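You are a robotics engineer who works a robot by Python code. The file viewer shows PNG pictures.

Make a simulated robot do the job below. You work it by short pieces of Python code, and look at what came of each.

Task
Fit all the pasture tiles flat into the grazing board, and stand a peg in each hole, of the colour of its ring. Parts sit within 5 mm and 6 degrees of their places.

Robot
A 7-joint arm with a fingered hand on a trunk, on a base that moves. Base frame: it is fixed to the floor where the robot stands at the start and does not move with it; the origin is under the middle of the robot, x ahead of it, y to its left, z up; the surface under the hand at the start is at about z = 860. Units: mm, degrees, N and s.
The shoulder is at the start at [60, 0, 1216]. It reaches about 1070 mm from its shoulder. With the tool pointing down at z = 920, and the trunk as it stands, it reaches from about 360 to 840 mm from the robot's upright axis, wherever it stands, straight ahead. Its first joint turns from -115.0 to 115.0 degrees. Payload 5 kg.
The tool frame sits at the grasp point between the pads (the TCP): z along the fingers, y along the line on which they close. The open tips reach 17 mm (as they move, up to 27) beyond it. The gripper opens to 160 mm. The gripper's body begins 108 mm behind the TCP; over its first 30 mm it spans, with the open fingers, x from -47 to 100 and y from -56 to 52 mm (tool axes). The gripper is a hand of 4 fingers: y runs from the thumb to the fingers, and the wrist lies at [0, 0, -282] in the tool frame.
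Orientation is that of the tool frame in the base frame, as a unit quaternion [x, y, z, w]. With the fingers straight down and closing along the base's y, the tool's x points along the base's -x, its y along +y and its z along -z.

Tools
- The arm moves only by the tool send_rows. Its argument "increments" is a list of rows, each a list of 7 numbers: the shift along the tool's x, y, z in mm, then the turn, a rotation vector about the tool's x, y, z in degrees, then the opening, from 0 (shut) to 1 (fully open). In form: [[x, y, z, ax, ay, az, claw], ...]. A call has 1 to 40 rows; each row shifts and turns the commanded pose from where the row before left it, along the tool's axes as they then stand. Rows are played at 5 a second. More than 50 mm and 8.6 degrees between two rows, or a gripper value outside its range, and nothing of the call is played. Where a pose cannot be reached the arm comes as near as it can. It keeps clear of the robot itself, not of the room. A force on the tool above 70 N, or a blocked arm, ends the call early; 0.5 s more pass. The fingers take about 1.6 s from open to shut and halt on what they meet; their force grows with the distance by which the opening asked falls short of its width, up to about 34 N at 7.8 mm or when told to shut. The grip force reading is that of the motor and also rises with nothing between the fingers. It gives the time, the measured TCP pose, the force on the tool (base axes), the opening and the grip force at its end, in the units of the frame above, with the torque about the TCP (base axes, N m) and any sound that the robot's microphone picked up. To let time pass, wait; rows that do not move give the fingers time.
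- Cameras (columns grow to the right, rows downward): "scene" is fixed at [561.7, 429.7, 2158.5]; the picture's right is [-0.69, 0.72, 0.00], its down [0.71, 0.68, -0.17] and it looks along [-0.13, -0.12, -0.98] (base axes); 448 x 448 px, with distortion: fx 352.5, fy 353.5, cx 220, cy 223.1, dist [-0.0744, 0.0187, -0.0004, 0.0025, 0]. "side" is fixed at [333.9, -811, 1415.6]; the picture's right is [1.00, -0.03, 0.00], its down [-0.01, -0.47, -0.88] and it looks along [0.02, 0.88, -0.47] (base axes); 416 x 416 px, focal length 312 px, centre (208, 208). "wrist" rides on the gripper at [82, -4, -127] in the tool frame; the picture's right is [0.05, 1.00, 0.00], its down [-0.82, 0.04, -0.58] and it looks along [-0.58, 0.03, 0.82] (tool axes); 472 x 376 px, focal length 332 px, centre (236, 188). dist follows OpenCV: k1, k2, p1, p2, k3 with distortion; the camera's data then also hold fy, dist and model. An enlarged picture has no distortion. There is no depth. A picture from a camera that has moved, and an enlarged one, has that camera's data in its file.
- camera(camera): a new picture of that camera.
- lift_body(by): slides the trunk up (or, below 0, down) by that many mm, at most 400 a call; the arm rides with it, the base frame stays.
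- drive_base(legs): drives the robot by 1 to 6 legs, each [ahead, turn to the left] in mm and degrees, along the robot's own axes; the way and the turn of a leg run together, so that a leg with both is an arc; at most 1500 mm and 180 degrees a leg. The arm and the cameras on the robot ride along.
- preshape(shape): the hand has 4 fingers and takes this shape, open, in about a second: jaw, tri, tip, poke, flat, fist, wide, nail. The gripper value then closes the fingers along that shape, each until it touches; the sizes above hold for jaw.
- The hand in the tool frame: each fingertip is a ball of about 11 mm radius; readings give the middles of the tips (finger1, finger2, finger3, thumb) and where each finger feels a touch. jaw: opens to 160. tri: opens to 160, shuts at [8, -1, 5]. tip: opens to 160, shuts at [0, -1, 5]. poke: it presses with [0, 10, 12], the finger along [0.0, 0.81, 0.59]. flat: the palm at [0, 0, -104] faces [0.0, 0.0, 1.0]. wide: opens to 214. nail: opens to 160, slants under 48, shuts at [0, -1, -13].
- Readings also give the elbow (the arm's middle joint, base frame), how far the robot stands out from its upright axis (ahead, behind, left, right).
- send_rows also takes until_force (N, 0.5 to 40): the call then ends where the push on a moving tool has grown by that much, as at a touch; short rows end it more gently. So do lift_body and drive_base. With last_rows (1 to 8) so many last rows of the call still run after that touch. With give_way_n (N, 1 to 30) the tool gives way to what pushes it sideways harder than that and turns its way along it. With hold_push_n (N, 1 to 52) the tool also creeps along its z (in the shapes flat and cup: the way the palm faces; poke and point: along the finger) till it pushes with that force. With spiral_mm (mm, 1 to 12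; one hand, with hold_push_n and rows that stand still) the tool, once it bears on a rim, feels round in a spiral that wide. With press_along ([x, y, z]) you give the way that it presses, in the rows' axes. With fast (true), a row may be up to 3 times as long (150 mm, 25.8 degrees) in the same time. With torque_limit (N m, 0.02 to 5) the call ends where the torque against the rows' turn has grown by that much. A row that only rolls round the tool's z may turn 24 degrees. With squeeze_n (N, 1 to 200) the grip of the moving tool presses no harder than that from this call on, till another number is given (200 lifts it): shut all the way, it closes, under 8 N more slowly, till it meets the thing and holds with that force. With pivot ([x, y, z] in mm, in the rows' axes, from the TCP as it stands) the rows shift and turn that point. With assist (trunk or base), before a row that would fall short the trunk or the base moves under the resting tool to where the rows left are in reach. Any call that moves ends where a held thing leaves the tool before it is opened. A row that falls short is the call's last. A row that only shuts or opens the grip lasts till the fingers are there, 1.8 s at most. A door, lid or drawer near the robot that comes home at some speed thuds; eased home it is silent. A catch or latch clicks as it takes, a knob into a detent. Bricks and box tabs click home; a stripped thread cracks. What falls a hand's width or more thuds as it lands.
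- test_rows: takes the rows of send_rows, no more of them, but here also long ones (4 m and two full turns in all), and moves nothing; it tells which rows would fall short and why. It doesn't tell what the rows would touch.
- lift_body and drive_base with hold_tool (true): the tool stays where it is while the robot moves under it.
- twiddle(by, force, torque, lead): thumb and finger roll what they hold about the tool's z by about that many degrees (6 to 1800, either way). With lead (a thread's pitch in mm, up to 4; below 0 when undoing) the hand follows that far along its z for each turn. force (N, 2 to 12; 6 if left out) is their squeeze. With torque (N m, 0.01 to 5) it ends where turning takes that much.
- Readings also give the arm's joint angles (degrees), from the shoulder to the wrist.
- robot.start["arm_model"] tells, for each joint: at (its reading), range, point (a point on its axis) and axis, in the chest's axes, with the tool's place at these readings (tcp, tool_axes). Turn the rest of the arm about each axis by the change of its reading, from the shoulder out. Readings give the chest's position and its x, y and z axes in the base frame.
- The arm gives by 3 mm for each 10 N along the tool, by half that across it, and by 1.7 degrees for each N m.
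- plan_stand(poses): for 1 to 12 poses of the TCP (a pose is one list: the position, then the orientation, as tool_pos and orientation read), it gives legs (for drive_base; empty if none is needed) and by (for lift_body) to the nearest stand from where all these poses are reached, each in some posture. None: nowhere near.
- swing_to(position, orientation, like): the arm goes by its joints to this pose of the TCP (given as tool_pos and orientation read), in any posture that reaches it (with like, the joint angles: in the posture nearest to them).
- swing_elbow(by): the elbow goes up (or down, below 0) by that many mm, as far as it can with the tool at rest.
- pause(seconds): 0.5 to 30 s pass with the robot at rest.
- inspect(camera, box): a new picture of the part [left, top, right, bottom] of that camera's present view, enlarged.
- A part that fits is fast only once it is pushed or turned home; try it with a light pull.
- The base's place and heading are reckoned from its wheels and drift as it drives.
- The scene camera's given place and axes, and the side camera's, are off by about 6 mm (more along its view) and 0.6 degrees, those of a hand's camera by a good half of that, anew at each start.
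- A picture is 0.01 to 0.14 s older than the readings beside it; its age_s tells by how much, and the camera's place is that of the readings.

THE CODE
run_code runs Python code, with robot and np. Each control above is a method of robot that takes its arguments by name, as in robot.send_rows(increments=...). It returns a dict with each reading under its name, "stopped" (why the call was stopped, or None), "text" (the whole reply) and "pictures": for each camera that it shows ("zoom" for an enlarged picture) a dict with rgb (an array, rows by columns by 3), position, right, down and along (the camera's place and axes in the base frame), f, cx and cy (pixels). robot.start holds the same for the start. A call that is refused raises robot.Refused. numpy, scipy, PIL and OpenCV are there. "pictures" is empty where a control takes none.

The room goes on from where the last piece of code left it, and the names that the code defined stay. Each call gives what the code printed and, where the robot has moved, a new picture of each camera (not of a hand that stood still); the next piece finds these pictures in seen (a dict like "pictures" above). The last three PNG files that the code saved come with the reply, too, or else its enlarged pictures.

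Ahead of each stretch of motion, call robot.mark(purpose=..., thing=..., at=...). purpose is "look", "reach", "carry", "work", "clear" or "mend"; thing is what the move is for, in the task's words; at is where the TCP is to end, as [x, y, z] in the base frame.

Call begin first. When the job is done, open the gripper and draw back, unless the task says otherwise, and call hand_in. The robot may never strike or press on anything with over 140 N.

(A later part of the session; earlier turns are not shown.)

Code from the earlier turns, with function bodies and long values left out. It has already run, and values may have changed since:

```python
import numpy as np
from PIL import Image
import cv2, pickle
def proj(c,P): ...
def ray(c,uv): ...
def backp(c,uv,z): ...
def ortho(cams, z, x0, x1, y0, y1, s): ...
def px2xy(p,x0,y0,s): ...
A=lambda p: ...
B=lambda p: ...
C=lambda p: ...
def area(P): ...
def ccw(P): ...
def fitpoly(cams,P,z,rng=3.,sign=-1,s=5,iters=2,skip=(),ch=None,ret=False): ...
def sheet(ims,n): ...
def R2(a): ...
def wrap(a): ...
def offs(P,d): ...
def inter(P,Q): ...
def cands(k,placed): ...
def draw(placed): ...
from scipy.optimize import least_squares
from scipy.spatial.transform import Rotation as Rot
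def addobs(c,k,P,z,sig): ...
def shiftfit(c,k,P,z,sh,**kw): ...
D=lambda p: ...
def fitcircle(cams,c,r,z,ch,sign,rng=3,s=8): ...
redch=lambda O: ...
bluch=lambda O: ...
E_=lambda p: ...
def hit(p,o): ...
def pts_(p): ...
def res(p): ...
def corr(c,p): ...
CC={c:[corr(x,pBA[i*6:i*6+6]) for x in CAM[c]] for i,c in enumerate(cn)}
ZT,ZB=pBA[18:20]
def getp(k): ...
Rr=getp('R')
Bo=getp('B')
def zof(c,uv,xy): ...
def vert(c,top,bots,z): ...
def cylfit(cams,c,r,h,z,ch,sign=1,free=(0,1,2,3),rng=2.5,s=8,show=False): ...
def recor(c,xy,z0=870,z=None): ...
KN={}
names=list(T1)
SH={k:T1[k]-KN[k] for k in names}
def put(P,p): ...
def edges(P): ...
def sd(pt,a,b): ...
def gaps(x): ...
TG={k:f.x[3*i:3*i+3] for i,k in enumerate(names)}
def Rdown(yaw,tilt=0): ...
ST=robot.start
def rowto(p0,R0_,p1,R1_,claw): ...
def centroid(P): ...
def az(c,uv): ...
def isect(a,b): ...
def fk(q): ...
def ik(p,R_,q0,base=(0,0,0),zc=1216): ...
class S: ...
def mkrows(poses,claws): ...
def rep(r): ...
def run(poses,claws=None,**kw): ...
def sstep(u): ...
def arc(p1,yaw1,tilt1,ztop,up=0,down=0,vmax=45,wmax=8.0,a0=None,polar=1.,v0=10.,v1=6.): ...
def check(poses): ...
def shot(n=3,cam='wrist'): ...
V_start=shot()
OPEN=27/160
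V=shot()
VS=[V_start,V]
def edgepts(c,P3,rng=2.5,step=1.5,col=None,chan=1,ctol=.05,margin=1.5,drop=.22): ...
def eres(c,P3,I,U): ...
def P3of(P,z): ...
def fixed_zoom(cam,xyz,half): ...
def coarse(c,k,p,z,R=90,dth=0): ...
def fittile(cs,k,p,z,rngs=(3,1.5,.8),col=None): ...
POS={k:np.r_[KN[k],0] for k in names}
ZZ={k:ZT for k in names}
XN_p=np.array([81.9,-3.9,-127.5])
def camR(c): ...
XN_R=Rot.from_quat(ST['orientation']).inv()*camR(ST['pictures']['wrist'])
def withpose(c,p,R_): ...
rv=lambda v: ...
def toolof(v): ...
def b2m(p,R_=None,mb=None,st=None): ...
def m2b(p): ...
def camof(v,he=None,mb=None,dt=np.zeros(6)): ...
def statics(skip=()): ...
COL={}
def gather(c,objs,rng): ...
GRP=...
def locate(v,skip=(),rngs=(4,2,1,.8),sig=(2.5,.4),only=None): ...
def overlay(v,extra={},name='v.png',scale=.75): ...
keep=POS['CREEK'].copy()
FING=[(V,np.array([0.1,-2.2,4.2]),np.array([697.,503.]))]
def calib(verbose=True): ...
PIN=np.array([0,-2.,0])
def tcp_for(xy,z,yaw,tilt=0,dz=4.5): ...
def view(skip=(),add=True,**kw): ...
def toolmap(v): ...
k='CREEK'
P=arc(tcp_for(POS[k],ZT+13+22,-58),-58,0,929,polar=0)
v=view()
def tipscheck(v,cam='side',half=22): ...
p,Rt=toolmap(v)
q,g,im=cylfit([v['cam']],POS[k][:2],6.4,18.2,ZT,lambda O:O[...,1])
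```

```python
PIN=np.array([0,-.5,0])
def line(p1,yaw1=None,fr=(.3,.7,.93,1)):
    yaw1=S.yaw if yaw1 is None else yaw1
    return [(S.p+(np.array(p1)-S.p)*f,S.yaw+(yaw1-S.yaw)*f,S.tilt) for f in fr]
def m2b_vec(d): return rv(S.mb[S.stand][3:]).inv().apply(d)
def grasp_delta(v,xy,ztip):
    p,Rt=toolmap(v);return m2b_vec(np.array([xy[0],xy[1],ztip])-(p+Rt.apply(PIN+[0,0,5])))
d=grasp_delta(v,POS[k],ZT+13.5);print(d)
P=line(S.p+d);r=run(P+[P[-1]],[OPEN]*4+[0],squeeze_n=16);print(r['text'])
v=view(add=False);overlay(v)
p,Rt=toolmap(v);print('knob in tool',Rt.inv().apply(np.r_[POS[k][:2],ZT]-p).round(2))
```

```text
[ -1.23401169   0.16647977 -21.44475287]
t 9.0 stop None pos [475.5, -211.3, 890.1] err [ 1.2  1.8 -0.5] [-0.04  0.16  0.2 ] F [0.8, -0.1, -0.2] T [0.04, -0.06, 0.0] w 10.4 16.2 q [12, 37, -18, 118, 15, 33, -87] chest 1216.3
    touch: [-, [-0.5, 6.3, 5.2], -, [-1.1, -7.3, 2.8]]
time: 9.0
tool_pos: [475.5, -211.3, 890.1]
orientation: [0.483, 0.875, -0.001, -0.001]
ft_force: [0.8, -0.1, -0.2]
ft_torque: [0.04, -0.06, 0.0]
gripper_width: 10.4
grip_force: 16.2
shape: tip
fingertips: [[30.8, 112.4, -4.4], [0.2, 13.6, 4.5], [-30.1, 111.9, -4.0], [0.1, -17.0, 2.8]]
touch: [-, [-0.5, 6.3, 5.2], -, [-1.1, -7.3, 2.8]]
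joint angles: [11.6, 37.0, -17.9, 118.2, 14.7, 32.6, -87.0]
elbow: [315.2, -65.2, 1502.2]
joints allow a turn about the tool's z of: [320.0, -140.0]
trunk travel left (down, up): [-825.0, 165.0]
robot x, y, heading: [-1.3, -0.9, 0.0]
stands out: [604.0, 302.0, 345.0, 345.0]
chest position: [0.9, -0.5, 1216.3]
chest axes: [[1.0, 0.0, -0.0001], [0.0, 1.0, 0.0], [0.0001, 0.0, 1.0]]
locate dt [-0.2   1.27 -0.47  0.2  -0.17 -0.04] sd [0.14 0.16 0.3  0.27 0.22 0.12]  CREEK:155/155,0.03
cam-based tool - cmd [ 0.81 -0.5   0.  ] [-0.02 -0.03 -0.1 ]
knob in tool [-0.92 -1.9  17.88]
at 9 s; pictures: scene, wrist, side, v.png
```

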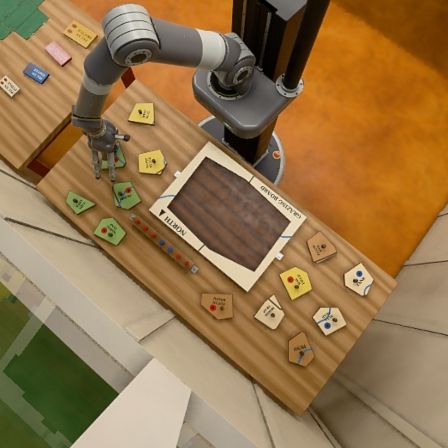

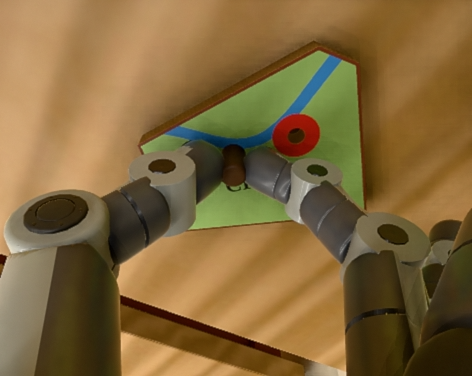

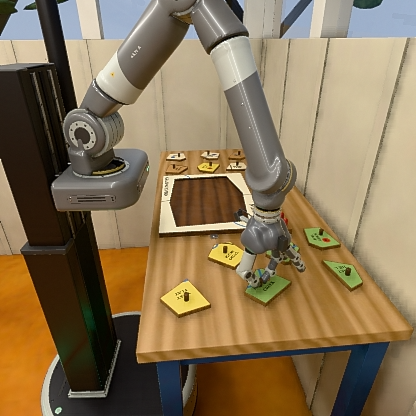

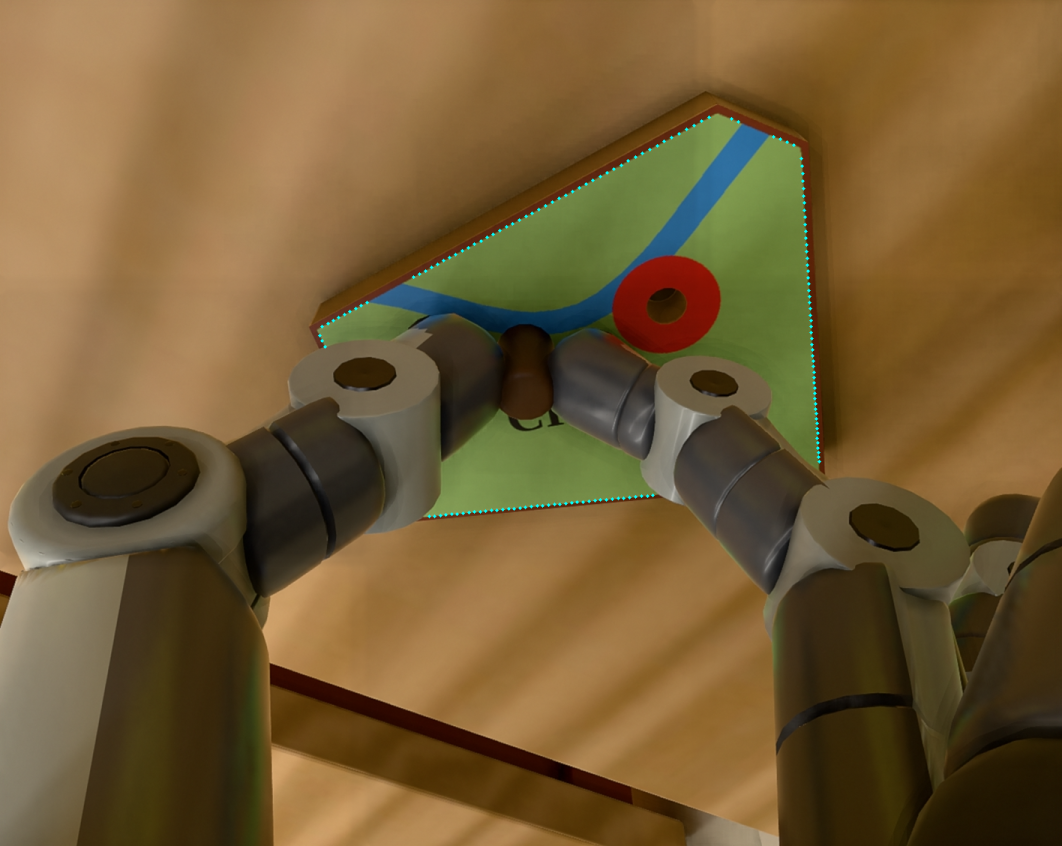

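```python
PIN=np.array([0,-1.7,0])
def tilepts(k,pt,Rtt): return pt+Rtt.apply(np.c_[SH[k],np.zeros(len(SH[k]))])
def heldfit(v,k,H,rngs=(3,1.5,.8),sig=(2,3)):
    """pose of the held tile in the tool frame"""
    c=withpose(v,XN_p+S.he[:3],rv(S.he[3:])*XN_R);pt,Rtt=H;x=np.zeros(6)
    # work in a frame with z up
    F=Rot.from_quat([0,1,0,0]);c=withpose(v,F.apply(c['position']),F*camR(c))
    mk=lambda x:F.apply(tilepts(k,pt+x[:3],rv(x[3:])*Rtt))
    for rng in rngs:
        I,U=edgepts(c,mk(x),rng,col=COL.get(GRP[k]));fs=max(.15,rng/6)
        def rs(x):
            e=eres(c,mk(x),I,U);return np.r_[np.sign(e)*np.sqrt(np.log1p((e/fs)**2))*fs/.15*.35,x[:3]/sig[0],x[3:]/sig[1]]
        f=least_squares(rs,x);x=f.x
    e=eres(c,mk(x),I,U);m=abs(e)<.4;H2=(pt+x[:3],rv(x[3:])*Rtt);n=H2[1].apply([0,0,1])
    print('held',k,'knob in tool',H2[0].round(2),'change',x.round(2),'lean',np.degrees(n[:2]).round(2),f'{m.sum()}/{len(m)} {e[m].std():.2f}','edges',np.bincount(I[m]),'sd',np.sqrt(np.diag(np.linalg.inv(f.jac.T@f.jac))).round(2))
    v['heldU']=U[m];return H2
def held0(v,k):
    p,Rt=toolmap(v);return Rt.inv().apply(np.r_[POS[k][:2],ZZ[k]]-p),Rt.inv()*Rot.from_euler('z',POS[k][2],degrees=True)
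def yawof(R_): x=R_.apply([1,0,0]);return np.degrees(np.arctan2(x[1],x[0]))
def place_pose(k,H,ztop,yaw_near,tilt=0):
    """TCP and heading (base frame) that put the held tile over its place with its top at ztop"""
    Rmb=rv(S.mb[S.stand][3:]);yaw=yaw_near+wrap(TG[k][2]-yawof(Rmb*Rdown(yaw_near,tilt)*H[1]))
    return m2b([*TG[k][:2],ztop])-Rdown(yaw,tilt).apply(H[0]),yaw
S.H=heldfit(v,k,held0(v,k))
p1,y1=place_pose(k,S.H,ZB+11+6,S.yaw+TG[k][2]);print(p1,y1)
P=arc(p1,y1,0,975,up=15,down=12,v0=6)
if check(P):
    robot.mark(purpose='carry',thing='CREEK tile',at=[*p1[:2],898]);r=run(P)
    v=view(skip=[k]);S.H=heldfit(v,k,S.H);overlay(v)
```

```text
held CREEK knob in tool [-0.9  -1.84 17.9 ] change [ 0.02  0.06  0.03  0.17 -0.08  0.05] lean [0.13 0.43] 156/156 0.02 edges [40 52  6 55  3] sd [0.13 0.16 0.34 0.31 0.31 0.14]
[263.16359958 422.07794247 915.00132091] -191.33010966952187
24 rows: every row is in reach
t 14.3 stop None pos [264.7, 422.3, 915.0] err [ 1.5  0.2 -0. ] [0.25 0.21 0.08] F [0.1, 0.2, -0.6] T [0.04, 0.03, 0.0] w 10.4 16.0 q [-98, 40, -41, 118, 33, 44, 117] chest 1216.4
    touch: [-, [-1.0, 6.1, 4.3], -, [0.0, -6.7, 3.9]]
locate dt [ 2.54 -2.03 -0.03  0.14 -0.12 -0.07] sd [0.45 0.22 0.44 0.12 0.12 0.07]  R:74/74,0.02 B:163/163,0.02
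cam-based tool - cmd [-0.02  0.68  0.02] [0.09 0.22 0.02]
held CREEK knob in tool [-0.79 -2.03 18.02] change [ 0.1  -0.19  0.12  1.42  0.3   0.56] lean [-0.19  1.85] 137/137 0.02 edges [39 47  6 44  1] sd [0.17 0.23 0.5  0.32 0.43 0.17]
at 14 s; pictures: scene, wrist, side, v.png
```

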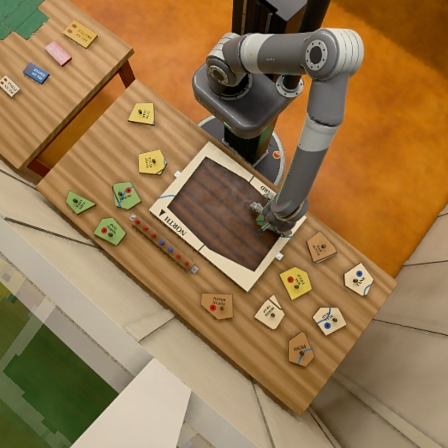

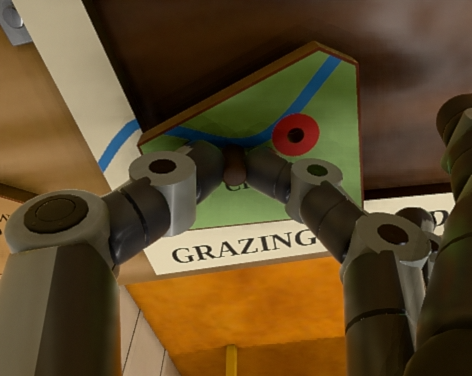

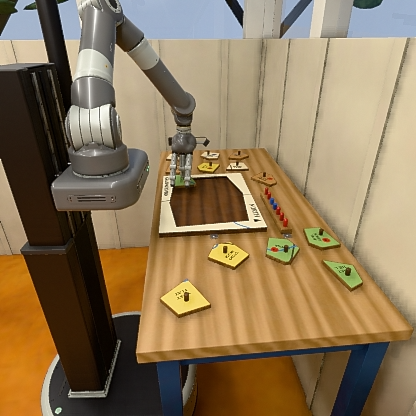

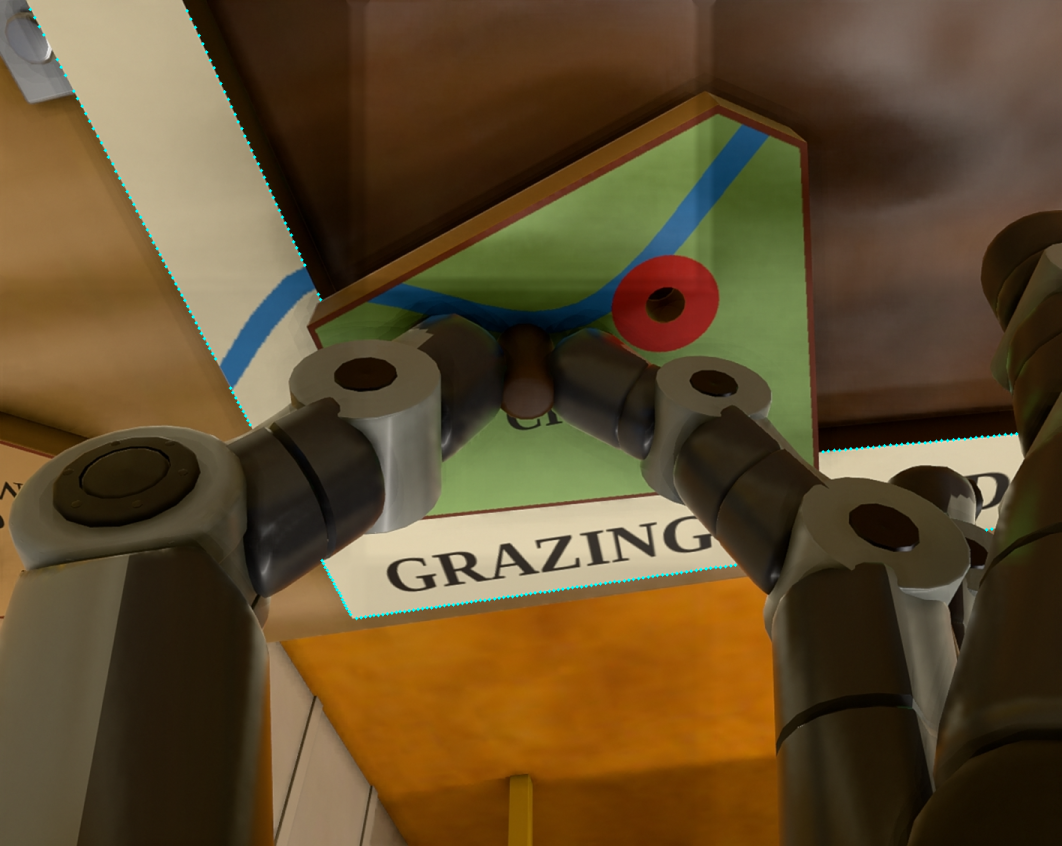

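```python
print(r['fingertips'])
print(calib().round(2))
locate(v,skip=[k]);S.H=heldfit(v,k,S.H)
def tile_now(v,H):
    p,Rt=toolmap(v);return p+Rt.apply(H[0]),Rt*H[1]
def align(v,k,H,goal=None,verbose=True):
    goal=TG[k] if goal is None else goal
    q,Rq=tile_now(v,H);V3=tilepts(k,q,Rq)
    # best plane fit of the outline to the goal outline
    f=least_squares(lambda x:(put(SH[k],x)-V3[:,:2]).ravel(),goal);e=goal-f.x
    print('to go',e.round(2),'top z',q[2].round(1),'lowest bottom over frame',(V3[:,2].min()-11-ZB).round(1),'highest',(V3[:,2].max()-11-ZB).round(1),'lean',np.degrees(Rq.apply([0,0,1])[:2]).round(2))
    return e,q[2],V3
e,zt,V3=align(v,k,S.H)
```

```text
[[30.2, 96.0, 4.7], [0.2, 13.6, 4.5], [-30.6, 96.1, 4.7], [0.1, -16.2, 4.0]]
he [ 1.54 -0.68 -1.69  0.01 -0.18 -0.21] [0.52 0.48 1.17 0.08 0.09 0.11]
mb {0: array([ 1.49, -1.42, -2.17, -0.01,  0.01,  0.02])} [0.38 0.33 1.2  0.05 0.06 0.1 ] cost 4.9
[[ 0.28  0.32 -0.08  0.04 -0.03  0.  ]
 [-0.35  0.46  0.06  0.02  0.01  0.02]
 [-0.1  -0.48  0.1  -0.01  0.01 -0.  ]
 [ 0.19 -0.31 -0.1   0.02 -0.01  0.  ]]
locate dt [ 0.24 -0.66  0.26  0.15 -0.16 -0.07] sd [0.45 0.22 0.44 0.12 0.12 0.07]  R:74/74,0.02 B:163/163,0.02
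held CREEK knob in tool [ 0.2  -1.42 16.88] change [ 1.    0.62 -1.15 -0.01 -0.11 -0.11] lean [-0.07  1.84] 137/137 0.02 edges [39 47  6 44  1] sd [0.17 0.26 0.56 0.32 0.49 0.18]
to go [-2.7   1.14  0.61] top z 896.2 lowest bottom over frame 3.2 highest 7.5 lean [-0.37 -2.02]
at 14 s; pictures: none, as the robot has not moved
```

```python
def corrected(v,H,e,dz):
    """commanded pose after turning by e[2] about the tile's knob and shifting"""
    off=Rdown(S.yaw,S.tilt).apply(H[0]);y1=S.yaw+e[2]
    return S.p+off+m2b_vec([e[0],e[1],dz])-Rdown(y1,S.tilt).apply(H[0]),y1
p1,y1=corrected(v,S.H,e,-1.5)
r=run(line(p1,y1,fr=(.6,1)));print(r['fingertips'])
v=view(skip=[k],add=False);S.H=heldfit(v,k,S.H);e,zt,V3=align(v,k,S.H);overlay(v)
```

```text
t 15.2 stop None pos [261.9, 423.4, 913.4] err [ 1.4  0.2 -0.1] [-0.01 -0.11 -0.07] F [0.8, -0.5, 0.9] T [0.02, 0.01, 0.01] w 10.4 15.8 q [-99, 41, -41, 118, 33, 44, 118] chest 1216.6
    touch: [-, [-1.0, 6.1, 4.8], -, [0.2, -6.9, 4.0]]
[[30.2, 96.0, 4.7], [0.2, 13.6, 4.5], [-30.6, 96.1, 4.7], [0.1, -16.2, 4.0]]
locate dt [-0.94  0.48 -0.33  0.14 -0.27 -0.01] sd [0.43 0.21 0.43 0.12 0.12 0.07]  R:74/74,0.02 B:162/163,0.02
cam-based tool - cmd [ 0.94 -0.79  0.96] [-0.15  0.06 -0.25]
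held CREEK knob in tool [ 0.23 -1.45 16.79] change [ 0.03 -0.03 -0.09  0.01  0.06  0.01] lean [-0.13  1.85] 138/138 0.02 edges [39 48  6 44  1] sd [0.16 0.23 0.5  0.32 0.43 0.17]
to go [0.12 0.39 0.21] top z 895.1 lowest bottom over frame 2.1 highest 6.3 lean [-0.68 -1.77]
at 15 s; pictures: scene, wrist, side, v.png
```

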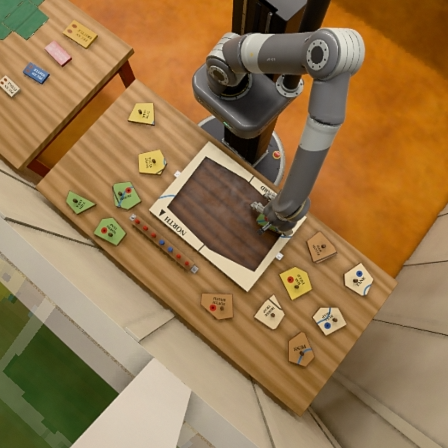

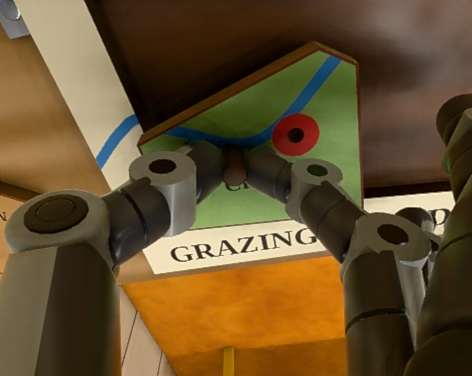

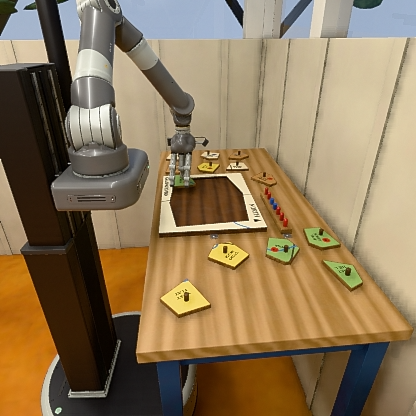

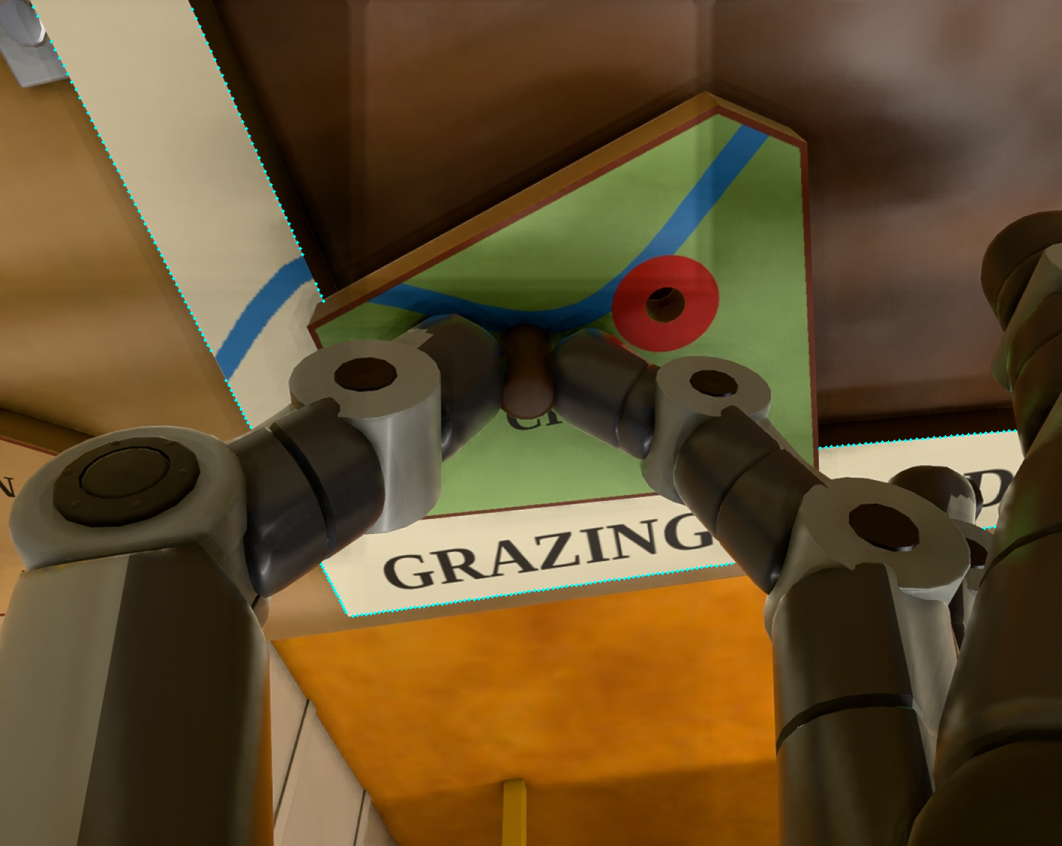

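```python
def lower(v,H,e,zt,press=.4):
    p1,y1=corrected(v,H,e,0);D=zt-ZB+press;z0=S.p[2]
    P=[(np.r_[p1[:2],z0-dz],y1,S.tilt) for dz in np.array([.06,.2,.4,.62,.82,.95,1])*D]
    return run(P,until_force=6)
r=lower(v,S.H,e,zt)
v=view(skip=[k],add=False);S.H=heldfit(v,k,S.H);e,zt,V3=align(v,k,S.H);overlay(v)
```

```text
t 16.9 stop None pos [261.4, 424.0, 897.5] err [0.8 0.4 0.2] [-0.01 -0.11 -0.27] F [0.4, -1.8, 1.2] T [-0.09, 0.02, -0.01] w 10.5 15.9 q [-98, 42, -39, 118, 35, 42, 117] chest 1216.6
    touch: [-, [-1.1, 5.5, 4.9], -, [0.1, -6.9, 2.2]]
locate dt [-1.1  -0.2  -0.63  0.16 -0.16 -0.09] sd [0.3  0.21 0.36 0.09 0.11 0.07]  R:99/99,0.04 B:162/162,0.02
cam-based tool - cmd [1.54 0.2  1.97] [-0.19  0.   -0.44]
held CREEK knob in tool [ 0.16 -0.94 16.45] change [-0.07  0.5  -0.33 -1.75 -0.23  0.23] lean [0.1  0.11] 131/131 0.02 edges [40 45  6 37  3] sd [0.15 0.17 0.34 0.33 0.31 0.17]
to go [-0.27  0.18  0.51] top z 880.0 lowest bottom over frame -10.5 highest -10.3 lean [-0.08 -0.08]
at 17 s; pictures: scene, wrist, side, v.png
```

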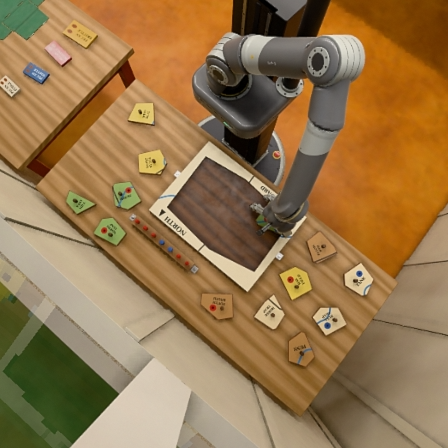

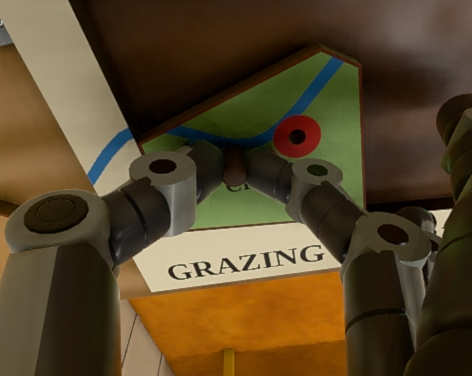

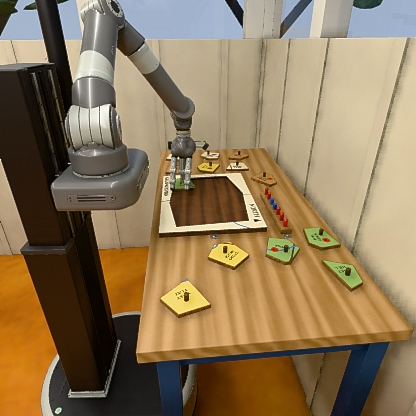

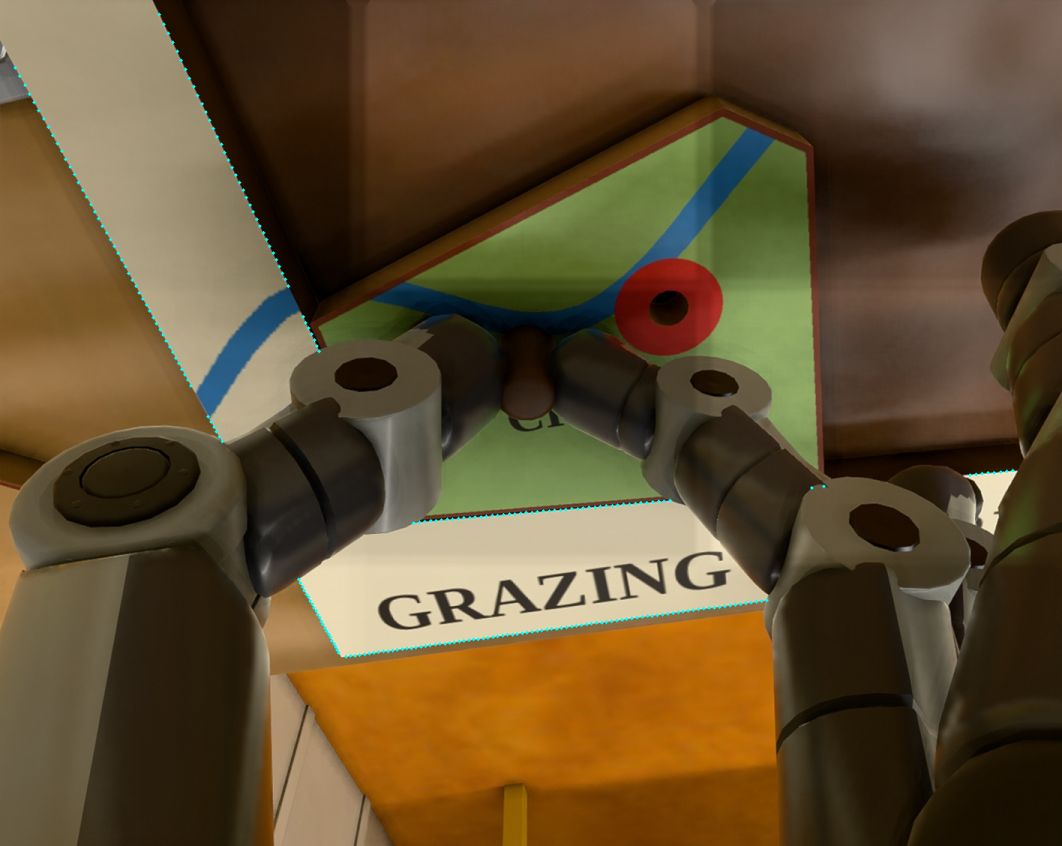

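```python
ZR=878.5
pg0=A([(646,594),(698,590),(751,586),(803,581),(856,578),(908,574),(961,571)])
PEG=[];ims=[]
for i,p in enumerate(pg0):
    blue=i in(3,4)
    q,g,im=cylfit(CC['Z'],recor('Z',p,z=ZR+8),8.5 if blue else 6.8,21 if blue else 27,ZR,lambda O:O[...,0] if blue else O[...,1],free=(0,1,2));PEG.append(q[:2]);ims.append(im);print(i,q.round(2),round(g,2))
PEG=np.array(PEG);print(np.linalg.norm(np.diff(PEG,axis=0),axis=1))
def segd(p,a,b): t=np.clip((p-a)@(b-a)/((b-a)@(b-a)),0,1);return np.linalg.norm(p-a-t*(b-a))
def wallx(y): return 783-.068*(y+28)
def finger_clear(xy,yaw,posts,low=False):
    ex=-np.array([np.cos(np.radians(yaw)),np.sin(np.radians(yaw))]);ey=np.array([-np.sin(np.radians(yaw)),np.cos(np.radians(yaw))]);m=99
    for sx in(-30,30):
        a=xy+sx*ex+96*ey;b=xy+sx*ex+124*ey
        for p in posts: m=min(m,segd(p,a,b)-11-7)
        m=min(m,wallx(b[1])-b[0]-20)
        if low:
            for q in(a,(a+b)/2):
                m=min(m,-cv2.pointPolygonTest(Bo.astype(np.float32),tuple(map(float,q)),True)-4,segd(q,PEG[0],PEG[-1])-30)
    for sx,sy in((115,15),(115,-20)): q=xy+sx*ex+sy*ey;m=min(m,wallx(q[1])-q[0]-10)
    return m
SH2=np.array([-50.,330])
def options(k,done,sh):
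    out=[];others=[POS[m][:2] for m in names if m not in done and m!=k]+[TG[m][:2] for m in done]+list(PEG)
    a0=np.degrees(np.arctan2(*(POS[k][:2]-sh)[::-1]));a1=np.degrees(np.arctan2(*(TG[k][:2]-sh)[::-1]));rot=wrap(TG[k][2]-POS[k][2])
    for y in range(-320,120,5):
        if not(-280<y-a0<38 and -280<y+rot-a1<38): continue
        c=min(finger_clear(POS[k][:2],y,others,True),finger_clear(TG[k][:2],y+rot,others))
        cm=R2(POS[k][2])@centroid(offs(SH[k],1));ox=abs(cm@[np.cos(np.radians(y)),np.sin(np.radians(y))])
        if c>9: out.append((y,y+rot,c,ox))
    return out
def plan(order,done,y0,wx=2.5):
    done=list(done);layers=[(0.,y0,[])]
    for k,sh in order:
        op=options(k,done,sh);new=[]
        for y,y1,c,ox in op:
            b=min(layers,key=lambda l:l[0]+max(abs(y-l[1]),90)+.1*abs(y-l[1]))
            new.append((b[0]+max(abs(y-b[1]),90)+.1*abs(y-b[1])+wx*ox+1.5*max(0,25-c),y1,b[2]+[(k,y,round(y1),round(c),round(ox,1))]))
        if not new: return (1e9,0,[k])
        layers=new;done.append(k)
    return min(layers,key=lambda l:l[0])
import itertools
POS['CREEK']=TG['CREEK']-e;ZZ['CREEK']=ZB+.3;DONE=['CREEK']
res_=[]
for o in itertools.permutations(['WEST','NORTH','PECAN','EAST','HOUSE']):
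    if o.index('HOUSE')<o.index('PECAN'): continue
    res_.append(plan([(k,S.sh) for k in o],DONE,S.yaw))
res_.sort(key=lambda l:l[0])
for l in res_[:6]: print(round(l[0]),l[2])
```

```text
0 [603.68  53.92   6.55  27.  ] 0.87
1 [600.93  93.8    6.54  27.  ] 0.84
2 [598.23 133.66   6.57  27.  ] 0.85
3 [595.58 173.25   7.82  21.  ] 0.77
4 [592.84 213.31   7.86  21.  ] 0.87
5 [589.98 253.52   6.69  27.  ] 0.81
6 [587.23 293.49   6.75  27.  ] 0.77
[39.96767187 39.952836   39.6832775  40.14978083 40.31763106 40.06582725]
529 [('WEST', -150, -86, 99, np.float64(0.1)), ('PECAN', -80, -220, 33, np.float64(6.5)), ('EAST', -255, -174, 29, np.float64(9.0)), ('HOUSE', -145, -26, 42, np.float64(0.7)), ('NORTH', 5, 5, 25, np.float64(9.2))]
534 [('EAST', -255, -174, 29, np.float64(9.0)), ('WEST', -150, -86, 99, np.float64(0.1)), ('PECAN', -80, -220, 33, np.float64(6.5)), ('HOUSE', -145, -26, 42, np.float64(0.7)), ('NORTH', 5, 5, 25, np.float64(9.2))]
544 [('WEST', -150, -86, 99, np.float64(0.1)), ('NORTH', 5, 5, 25, np.float64(9.2)), ('PECAN', -80, -220, 33, np.float64(6.5)), ('EAST', -255, -174, 29, np.float64(9.0)), ('HOUSE', -150, -31, 44, np.float64(0.8))]
549 [('EAST', -255, -174, 29, np.float64(9.0)), ('WEST', -150, -86, 99, np.float64(0.1)), ('NORTH', 5, 5, 25, np.float64(9.2)), ('PECAN', -80, -220, 33, np.float64(6.5)), ('HOUSE', -150, -31, 44, np.float64(0.8))]
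550 [('EAST', -255, -174, 29, np.float64(9.0)), ('PECAN', -80, -220, 33, np.float64(6.5)), ('WEST', -150, -86, 99, np.float64(0.1)), ('HOUSE', -145, -26, 42, np.float64(0.7)), ('NORTH', 5, 5, 25, np.float64(9.2))]
561 [('PECAN', -80, -220, 33, np.float64(6.5)), ('EAST', -255, -174, 29, np.float64(9.0)), ('WEST', -150, -86, 99, np.float64(0.1)), ('HOUSE', -145, -26, 42, np.float64(0.7)), ('NORTH', 5, 5, 25, np.float64(9.2))]
at 17 s; pictures: none, as the robot has not moved
```

```python
FULL={'WEST':'WEST FLAT','PECAN':'PECAN GROVE','NORTH':'NORTH TRAP','CREEK':'CREEK','HOUSE':'HOUSE','EAST':'EAST HILL','OAK':'OAK MOTTE','TANK':'TANK','HAY':'HAY FIELD','BULL':'BULL TRAP','HORSE':'HORSE TRAP','PENS':'PENS','SOUTH':'SOUTH BRUSH'}
ZP=ZB+.3
def survey(ks,cam='scene',upd=True):
    for m in ks:
        c=fixed_zoom(cam,[*POS[m][:2],ZZ[m]],37);p,q,sd_=fittile([c],m,POS[m],ZZ[m],rngs=(1.5,1,.8) if m in DONE else (3,1.5,.8))
        print(' ',m,'moved',(p-POS[m]).round(2),('off place '+str((p-TG[m]).round(2))) if m in DONE else '',q,sd_)
        if upd and q>.55: POS[m]=p
def letgo(k):
    robot.mark(purpose='clear',thing=FULL.get(k,k)+(' tile' if k in FULL else ''),at=[float(x) for x in S.p+[0,0,22]])
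    run([(S.p,S.yaw,S.tilt)],[OPEN])
def goto_tile(k,yaw,tilt=0,ztop=960,**kw):
    p1=tcp_for(POS[k],ZT+13.3+21,yaw,tilt,dz=5);P=arc(p1,yaw,tilt,ztop,up=20,down=5,**kw)
    if not check(P): return None
    robot.mark(purpose='reach',thing=FULL[k]+' tile',at=[float(x) for x in p1-[0,0,21]]);return run(P)
def knob_rel(v,k):
    p,Rt=toolmap(v);print('knob in tool',Rt.inv().apply(np.r_[POS[k][:2],ZT]-p).round(2))
letgo('CREEK');k='WEST';survey([k])
r=goto_tile(k,-150)
survey(['CREEK']);survey(['CREEK'],'side',False)
v=view();knob_rel(v,k);overlay(v)
```

```text
t 18.4 stop None pos [261.2, 424.5, 898.1] err [0.6 0.9 0.8] [ 0.1  -0.12 -0.27] F [0.0, 0.4, 2.7] T [0.07, 0.01, -0.04] w 31.1 0.1 q [-98, 42, -39, 118, 35, 42, 117] chest 1216.6
    touch: [-, -, -, [-3.0, -32.9, 19.2]]
  WEST moved [ 0.   -0.   -0.01]  0.91 0.13
25 rows: every row is in reach
t 23.9 stop None pos [290.7, -259.7, 911.8] err [-0.6 -2.  -1. ] [ 0.36 -0.02 -0.2 ] F [0.2, -0.2, -0.3] T [0.02, 0.02, 0.04] w 27.5 0.1 q [21, 26, -29, 139, 30, 25, -28] chest 1217.1
  CREEK moved [-0.61  0.68  0.16] off place [-0.34  0.49 -0.35] 0.92 0.04
  CREEK moved [0. 0. 0.] off place [-0.34  0.49 -0.35] 0 9
locate dt [-1.75 -0.4  -0.45 -0.03 -0.08 -0.06] sd [0.18 0.25 0.21 0.26 0.26 0.13]  WEST:159/159,0.03
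cam-based tool - cmd [-1.31 -1.6  -0.93] [ 0.3   0.04 -0.36]
knob in tool [ 3.54 -1.8  37.94]
at 24 s; pictures: scene, wrist, side, v.png
```

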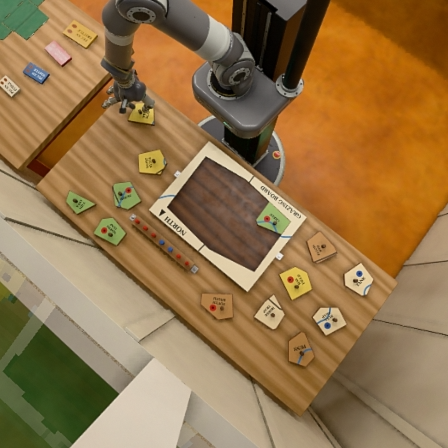

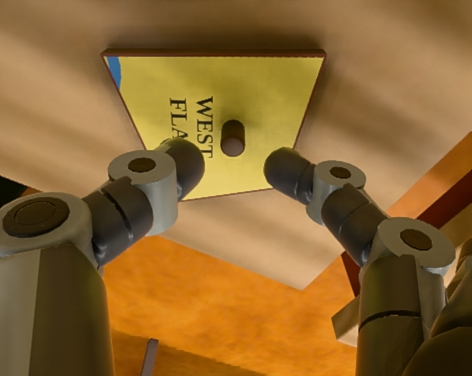

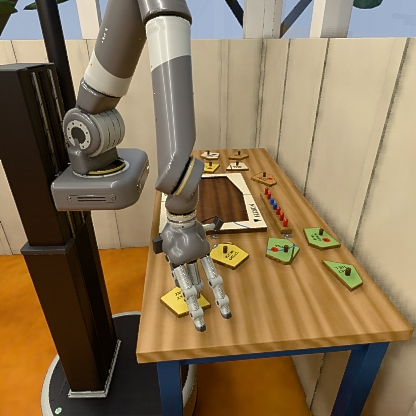

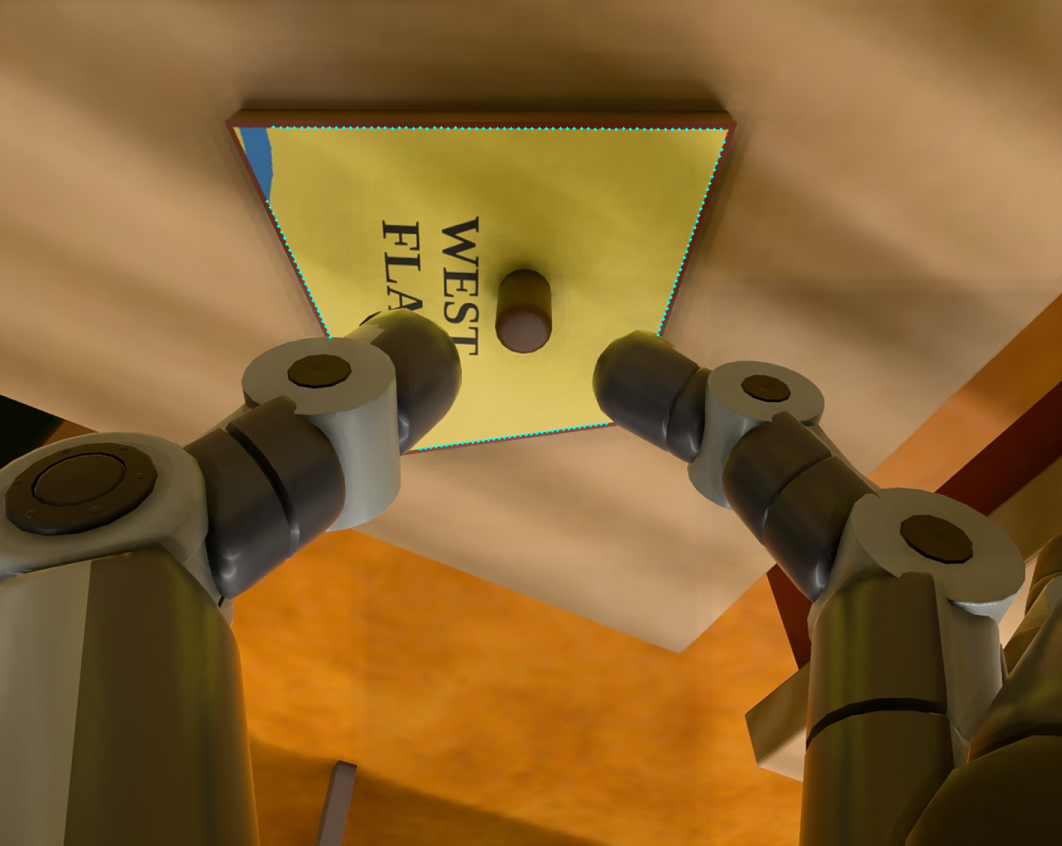

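```python
calib();locate(v);knob_rel(v,k)
COL['y']=None
OPEN=22/160;GH=13.8;PIN=np.array([0,-1.4,0])
def grasp(v,k,sq=16):
    d=grasp_delta(v,POS[k],ZT+GH);print('delta',d.round(2));p1=S.p+d
    P=[(np.r_[S.p[:2]+d[:2]*a,S.p[2]+d[2]*b],S.yaw,S.tilt) for a,b in((.6,.2),(1,.55),(1,.88),(1,1))]
    r=run(P+[P[-1]],[OPEN]*4+[0],squeeze_n=sq)
    v=view(add=False,only=[k]);S.H=heldfit(v,k,held0(v,k));return v
v=grasp(v,k);overlay(v)
```

```text
he [ 0.88 -0.25 -0.92  0.02 -0.17 -0.33] [0.38 0.41 1.08 0.08 0.09 0.09]
mb {0: array([ 1.47, -1.17, -1.48, -0.01, -0.02, -0.11])} [0.38 0.26 1.13 0.04 0.05 0.07] cost 6.8
locate dt [-0.45 -0.09 -0.23 -0.06 -0.07 -0.05] sd [0.18 0.25 0.21 0.26 0.26 0.13]  WEST:159/159,0.03
knob in tool [ 2.91 -1.25 38.73]
delta [  2.62   1.44 -19.92]
t 26.2 stop None pos [292.8, -256.7, 891.8] err [-1.1 -0.4 -1. ] [ 0.25 -0.05 -0.34] F [-0.2, 0.4, 0.7] T [-0.02, 0.01, 0.01] w 8.0 15.6 q [24, 29, -25, 138, 34, 22, -30] chest 1217.1
    touch: [-, [-0.8, 5.5, 5.9], -, [-1.4, -6.7, 4.1]]
locate dt [-0.59 -0.25 -1.97 -0.42  0.05 -0.12] sd [0.13 0.2  0.22 0.27 0.27 0.14]  WEST:121/122,0.06
cam-based tool - cmd [-0.73 -0.44  1.12] [ 0.13 -0.11 -0.42]
held WEST knob in tool [-0.91 -0.69 19.29] change [-0.07  0.17  0.18  0.75 -0.13  0.22] lean [0.05 1.04] 121/122 0.03 edges [22 47 19 33] sd [0.14 0.16 0.26 0.62 0.24 0.23]
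at 26 s; pictures: scene, wrist, side, v.png
```

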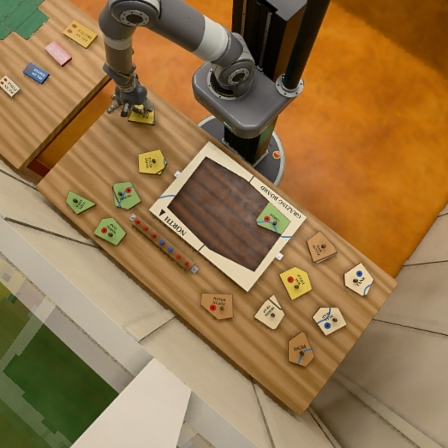

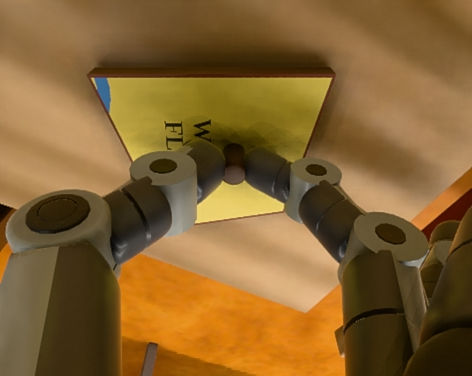

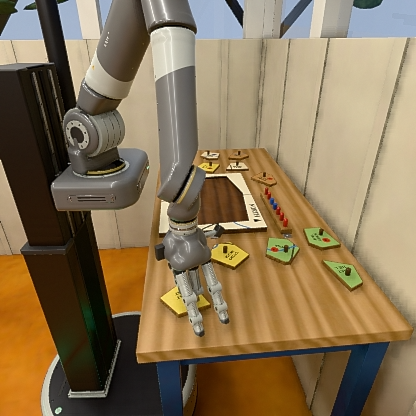

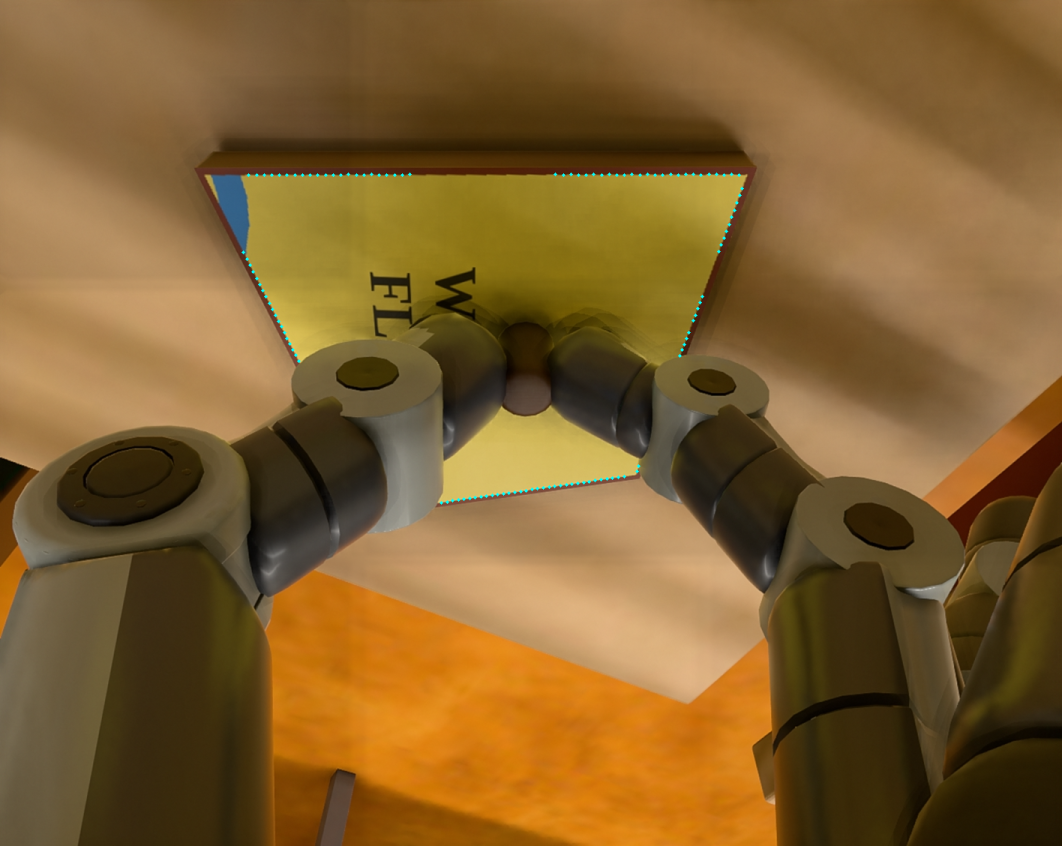

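```python
PIN=np.array([.6,-1.,0]);ZP=ZB+.5;ZZ['CREEK']=ZP
def carry(k,ztop=972,over=4.,yaw_near=None,**kw):
    p1,y1=place_pose(k,S.H,ZP+11+over,S.yaw+wrap(TG[k][2]-POS[k][2]) if yaw_near is None else yaw_near,S.tilt)
    P=arc(p1,y1,S.tilt,ztop,up=15,down=20,v0=6,**kw)
    if not check(P): return None
    robot.mark(purpose='carry',thing=FULL[k]+' tile',at=[float(x) for x in p1-[0,0,11+over]]);r=run(P);print(r['fingertips'])
    return look_held(k,True)
def look_held(k,add=False):
    v=view(skip=[k],add=add);S.H=heldfit(v,k,S.H);S.e,S.zt,V3=align(v,k,S.H)
    for u in v['heldU']: pass
    overlay(v,{'goal':(P3of(put(offs(SH[k],1),TG[k]),ZP),(255,0,255))});return v
v=carry(k)
```

```text
25 rows: every row is in reach
t 31.7 stop None pos [342.1, 438.0, 914.4] err [-0.9 -1.  -1.2] [ 0.24  0.09 -0.08] F [0.2, -1.9, -1.2] T [0.04, 0.03, -0.01] w 7.8 15.9 q [-68, 38, -13, 108, 4, 41, 32] chest 1217.1
    touch: [-, [-1.0, 5.6, 6.3], -, [-0.7, -6.6, 3.7]]
[[29.9, 102.1, 2.1], [-0.4, 12.6, 6.0], [-29.8, 102.0, 1.8], [0.2, -16.5, 4.5]]
locate dt [-1.21 -0.32 -0.64 -0.06 -0.11 -0.02] sd [0.55 0.1  0.18 0.19 0.23 0.07]  CREEK:49/49,0.11 R:195/197,0.05
cam-based tool - cmd [-0.3  -0.69  0.39] [ 0.13 -0.13 -0.11]
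held WEST knob in tool [-0.91 -0.93 19.39] change [ 0.   -0.24  0.1   0.82 -0.11  0.24] lean [0.16 1.86] 113/113 0.03 edges [ 1 60 19 33] sd [0.41 0.49 0.83 0.79 0.62 0.31]
to go [1.67 0.99 0.37] top z 894.5 lowest bottom over frame 2.9 highest 5.9 lean [1.59 0.19]
at 32 s; pictures: scene, wrist, side, v.png
```

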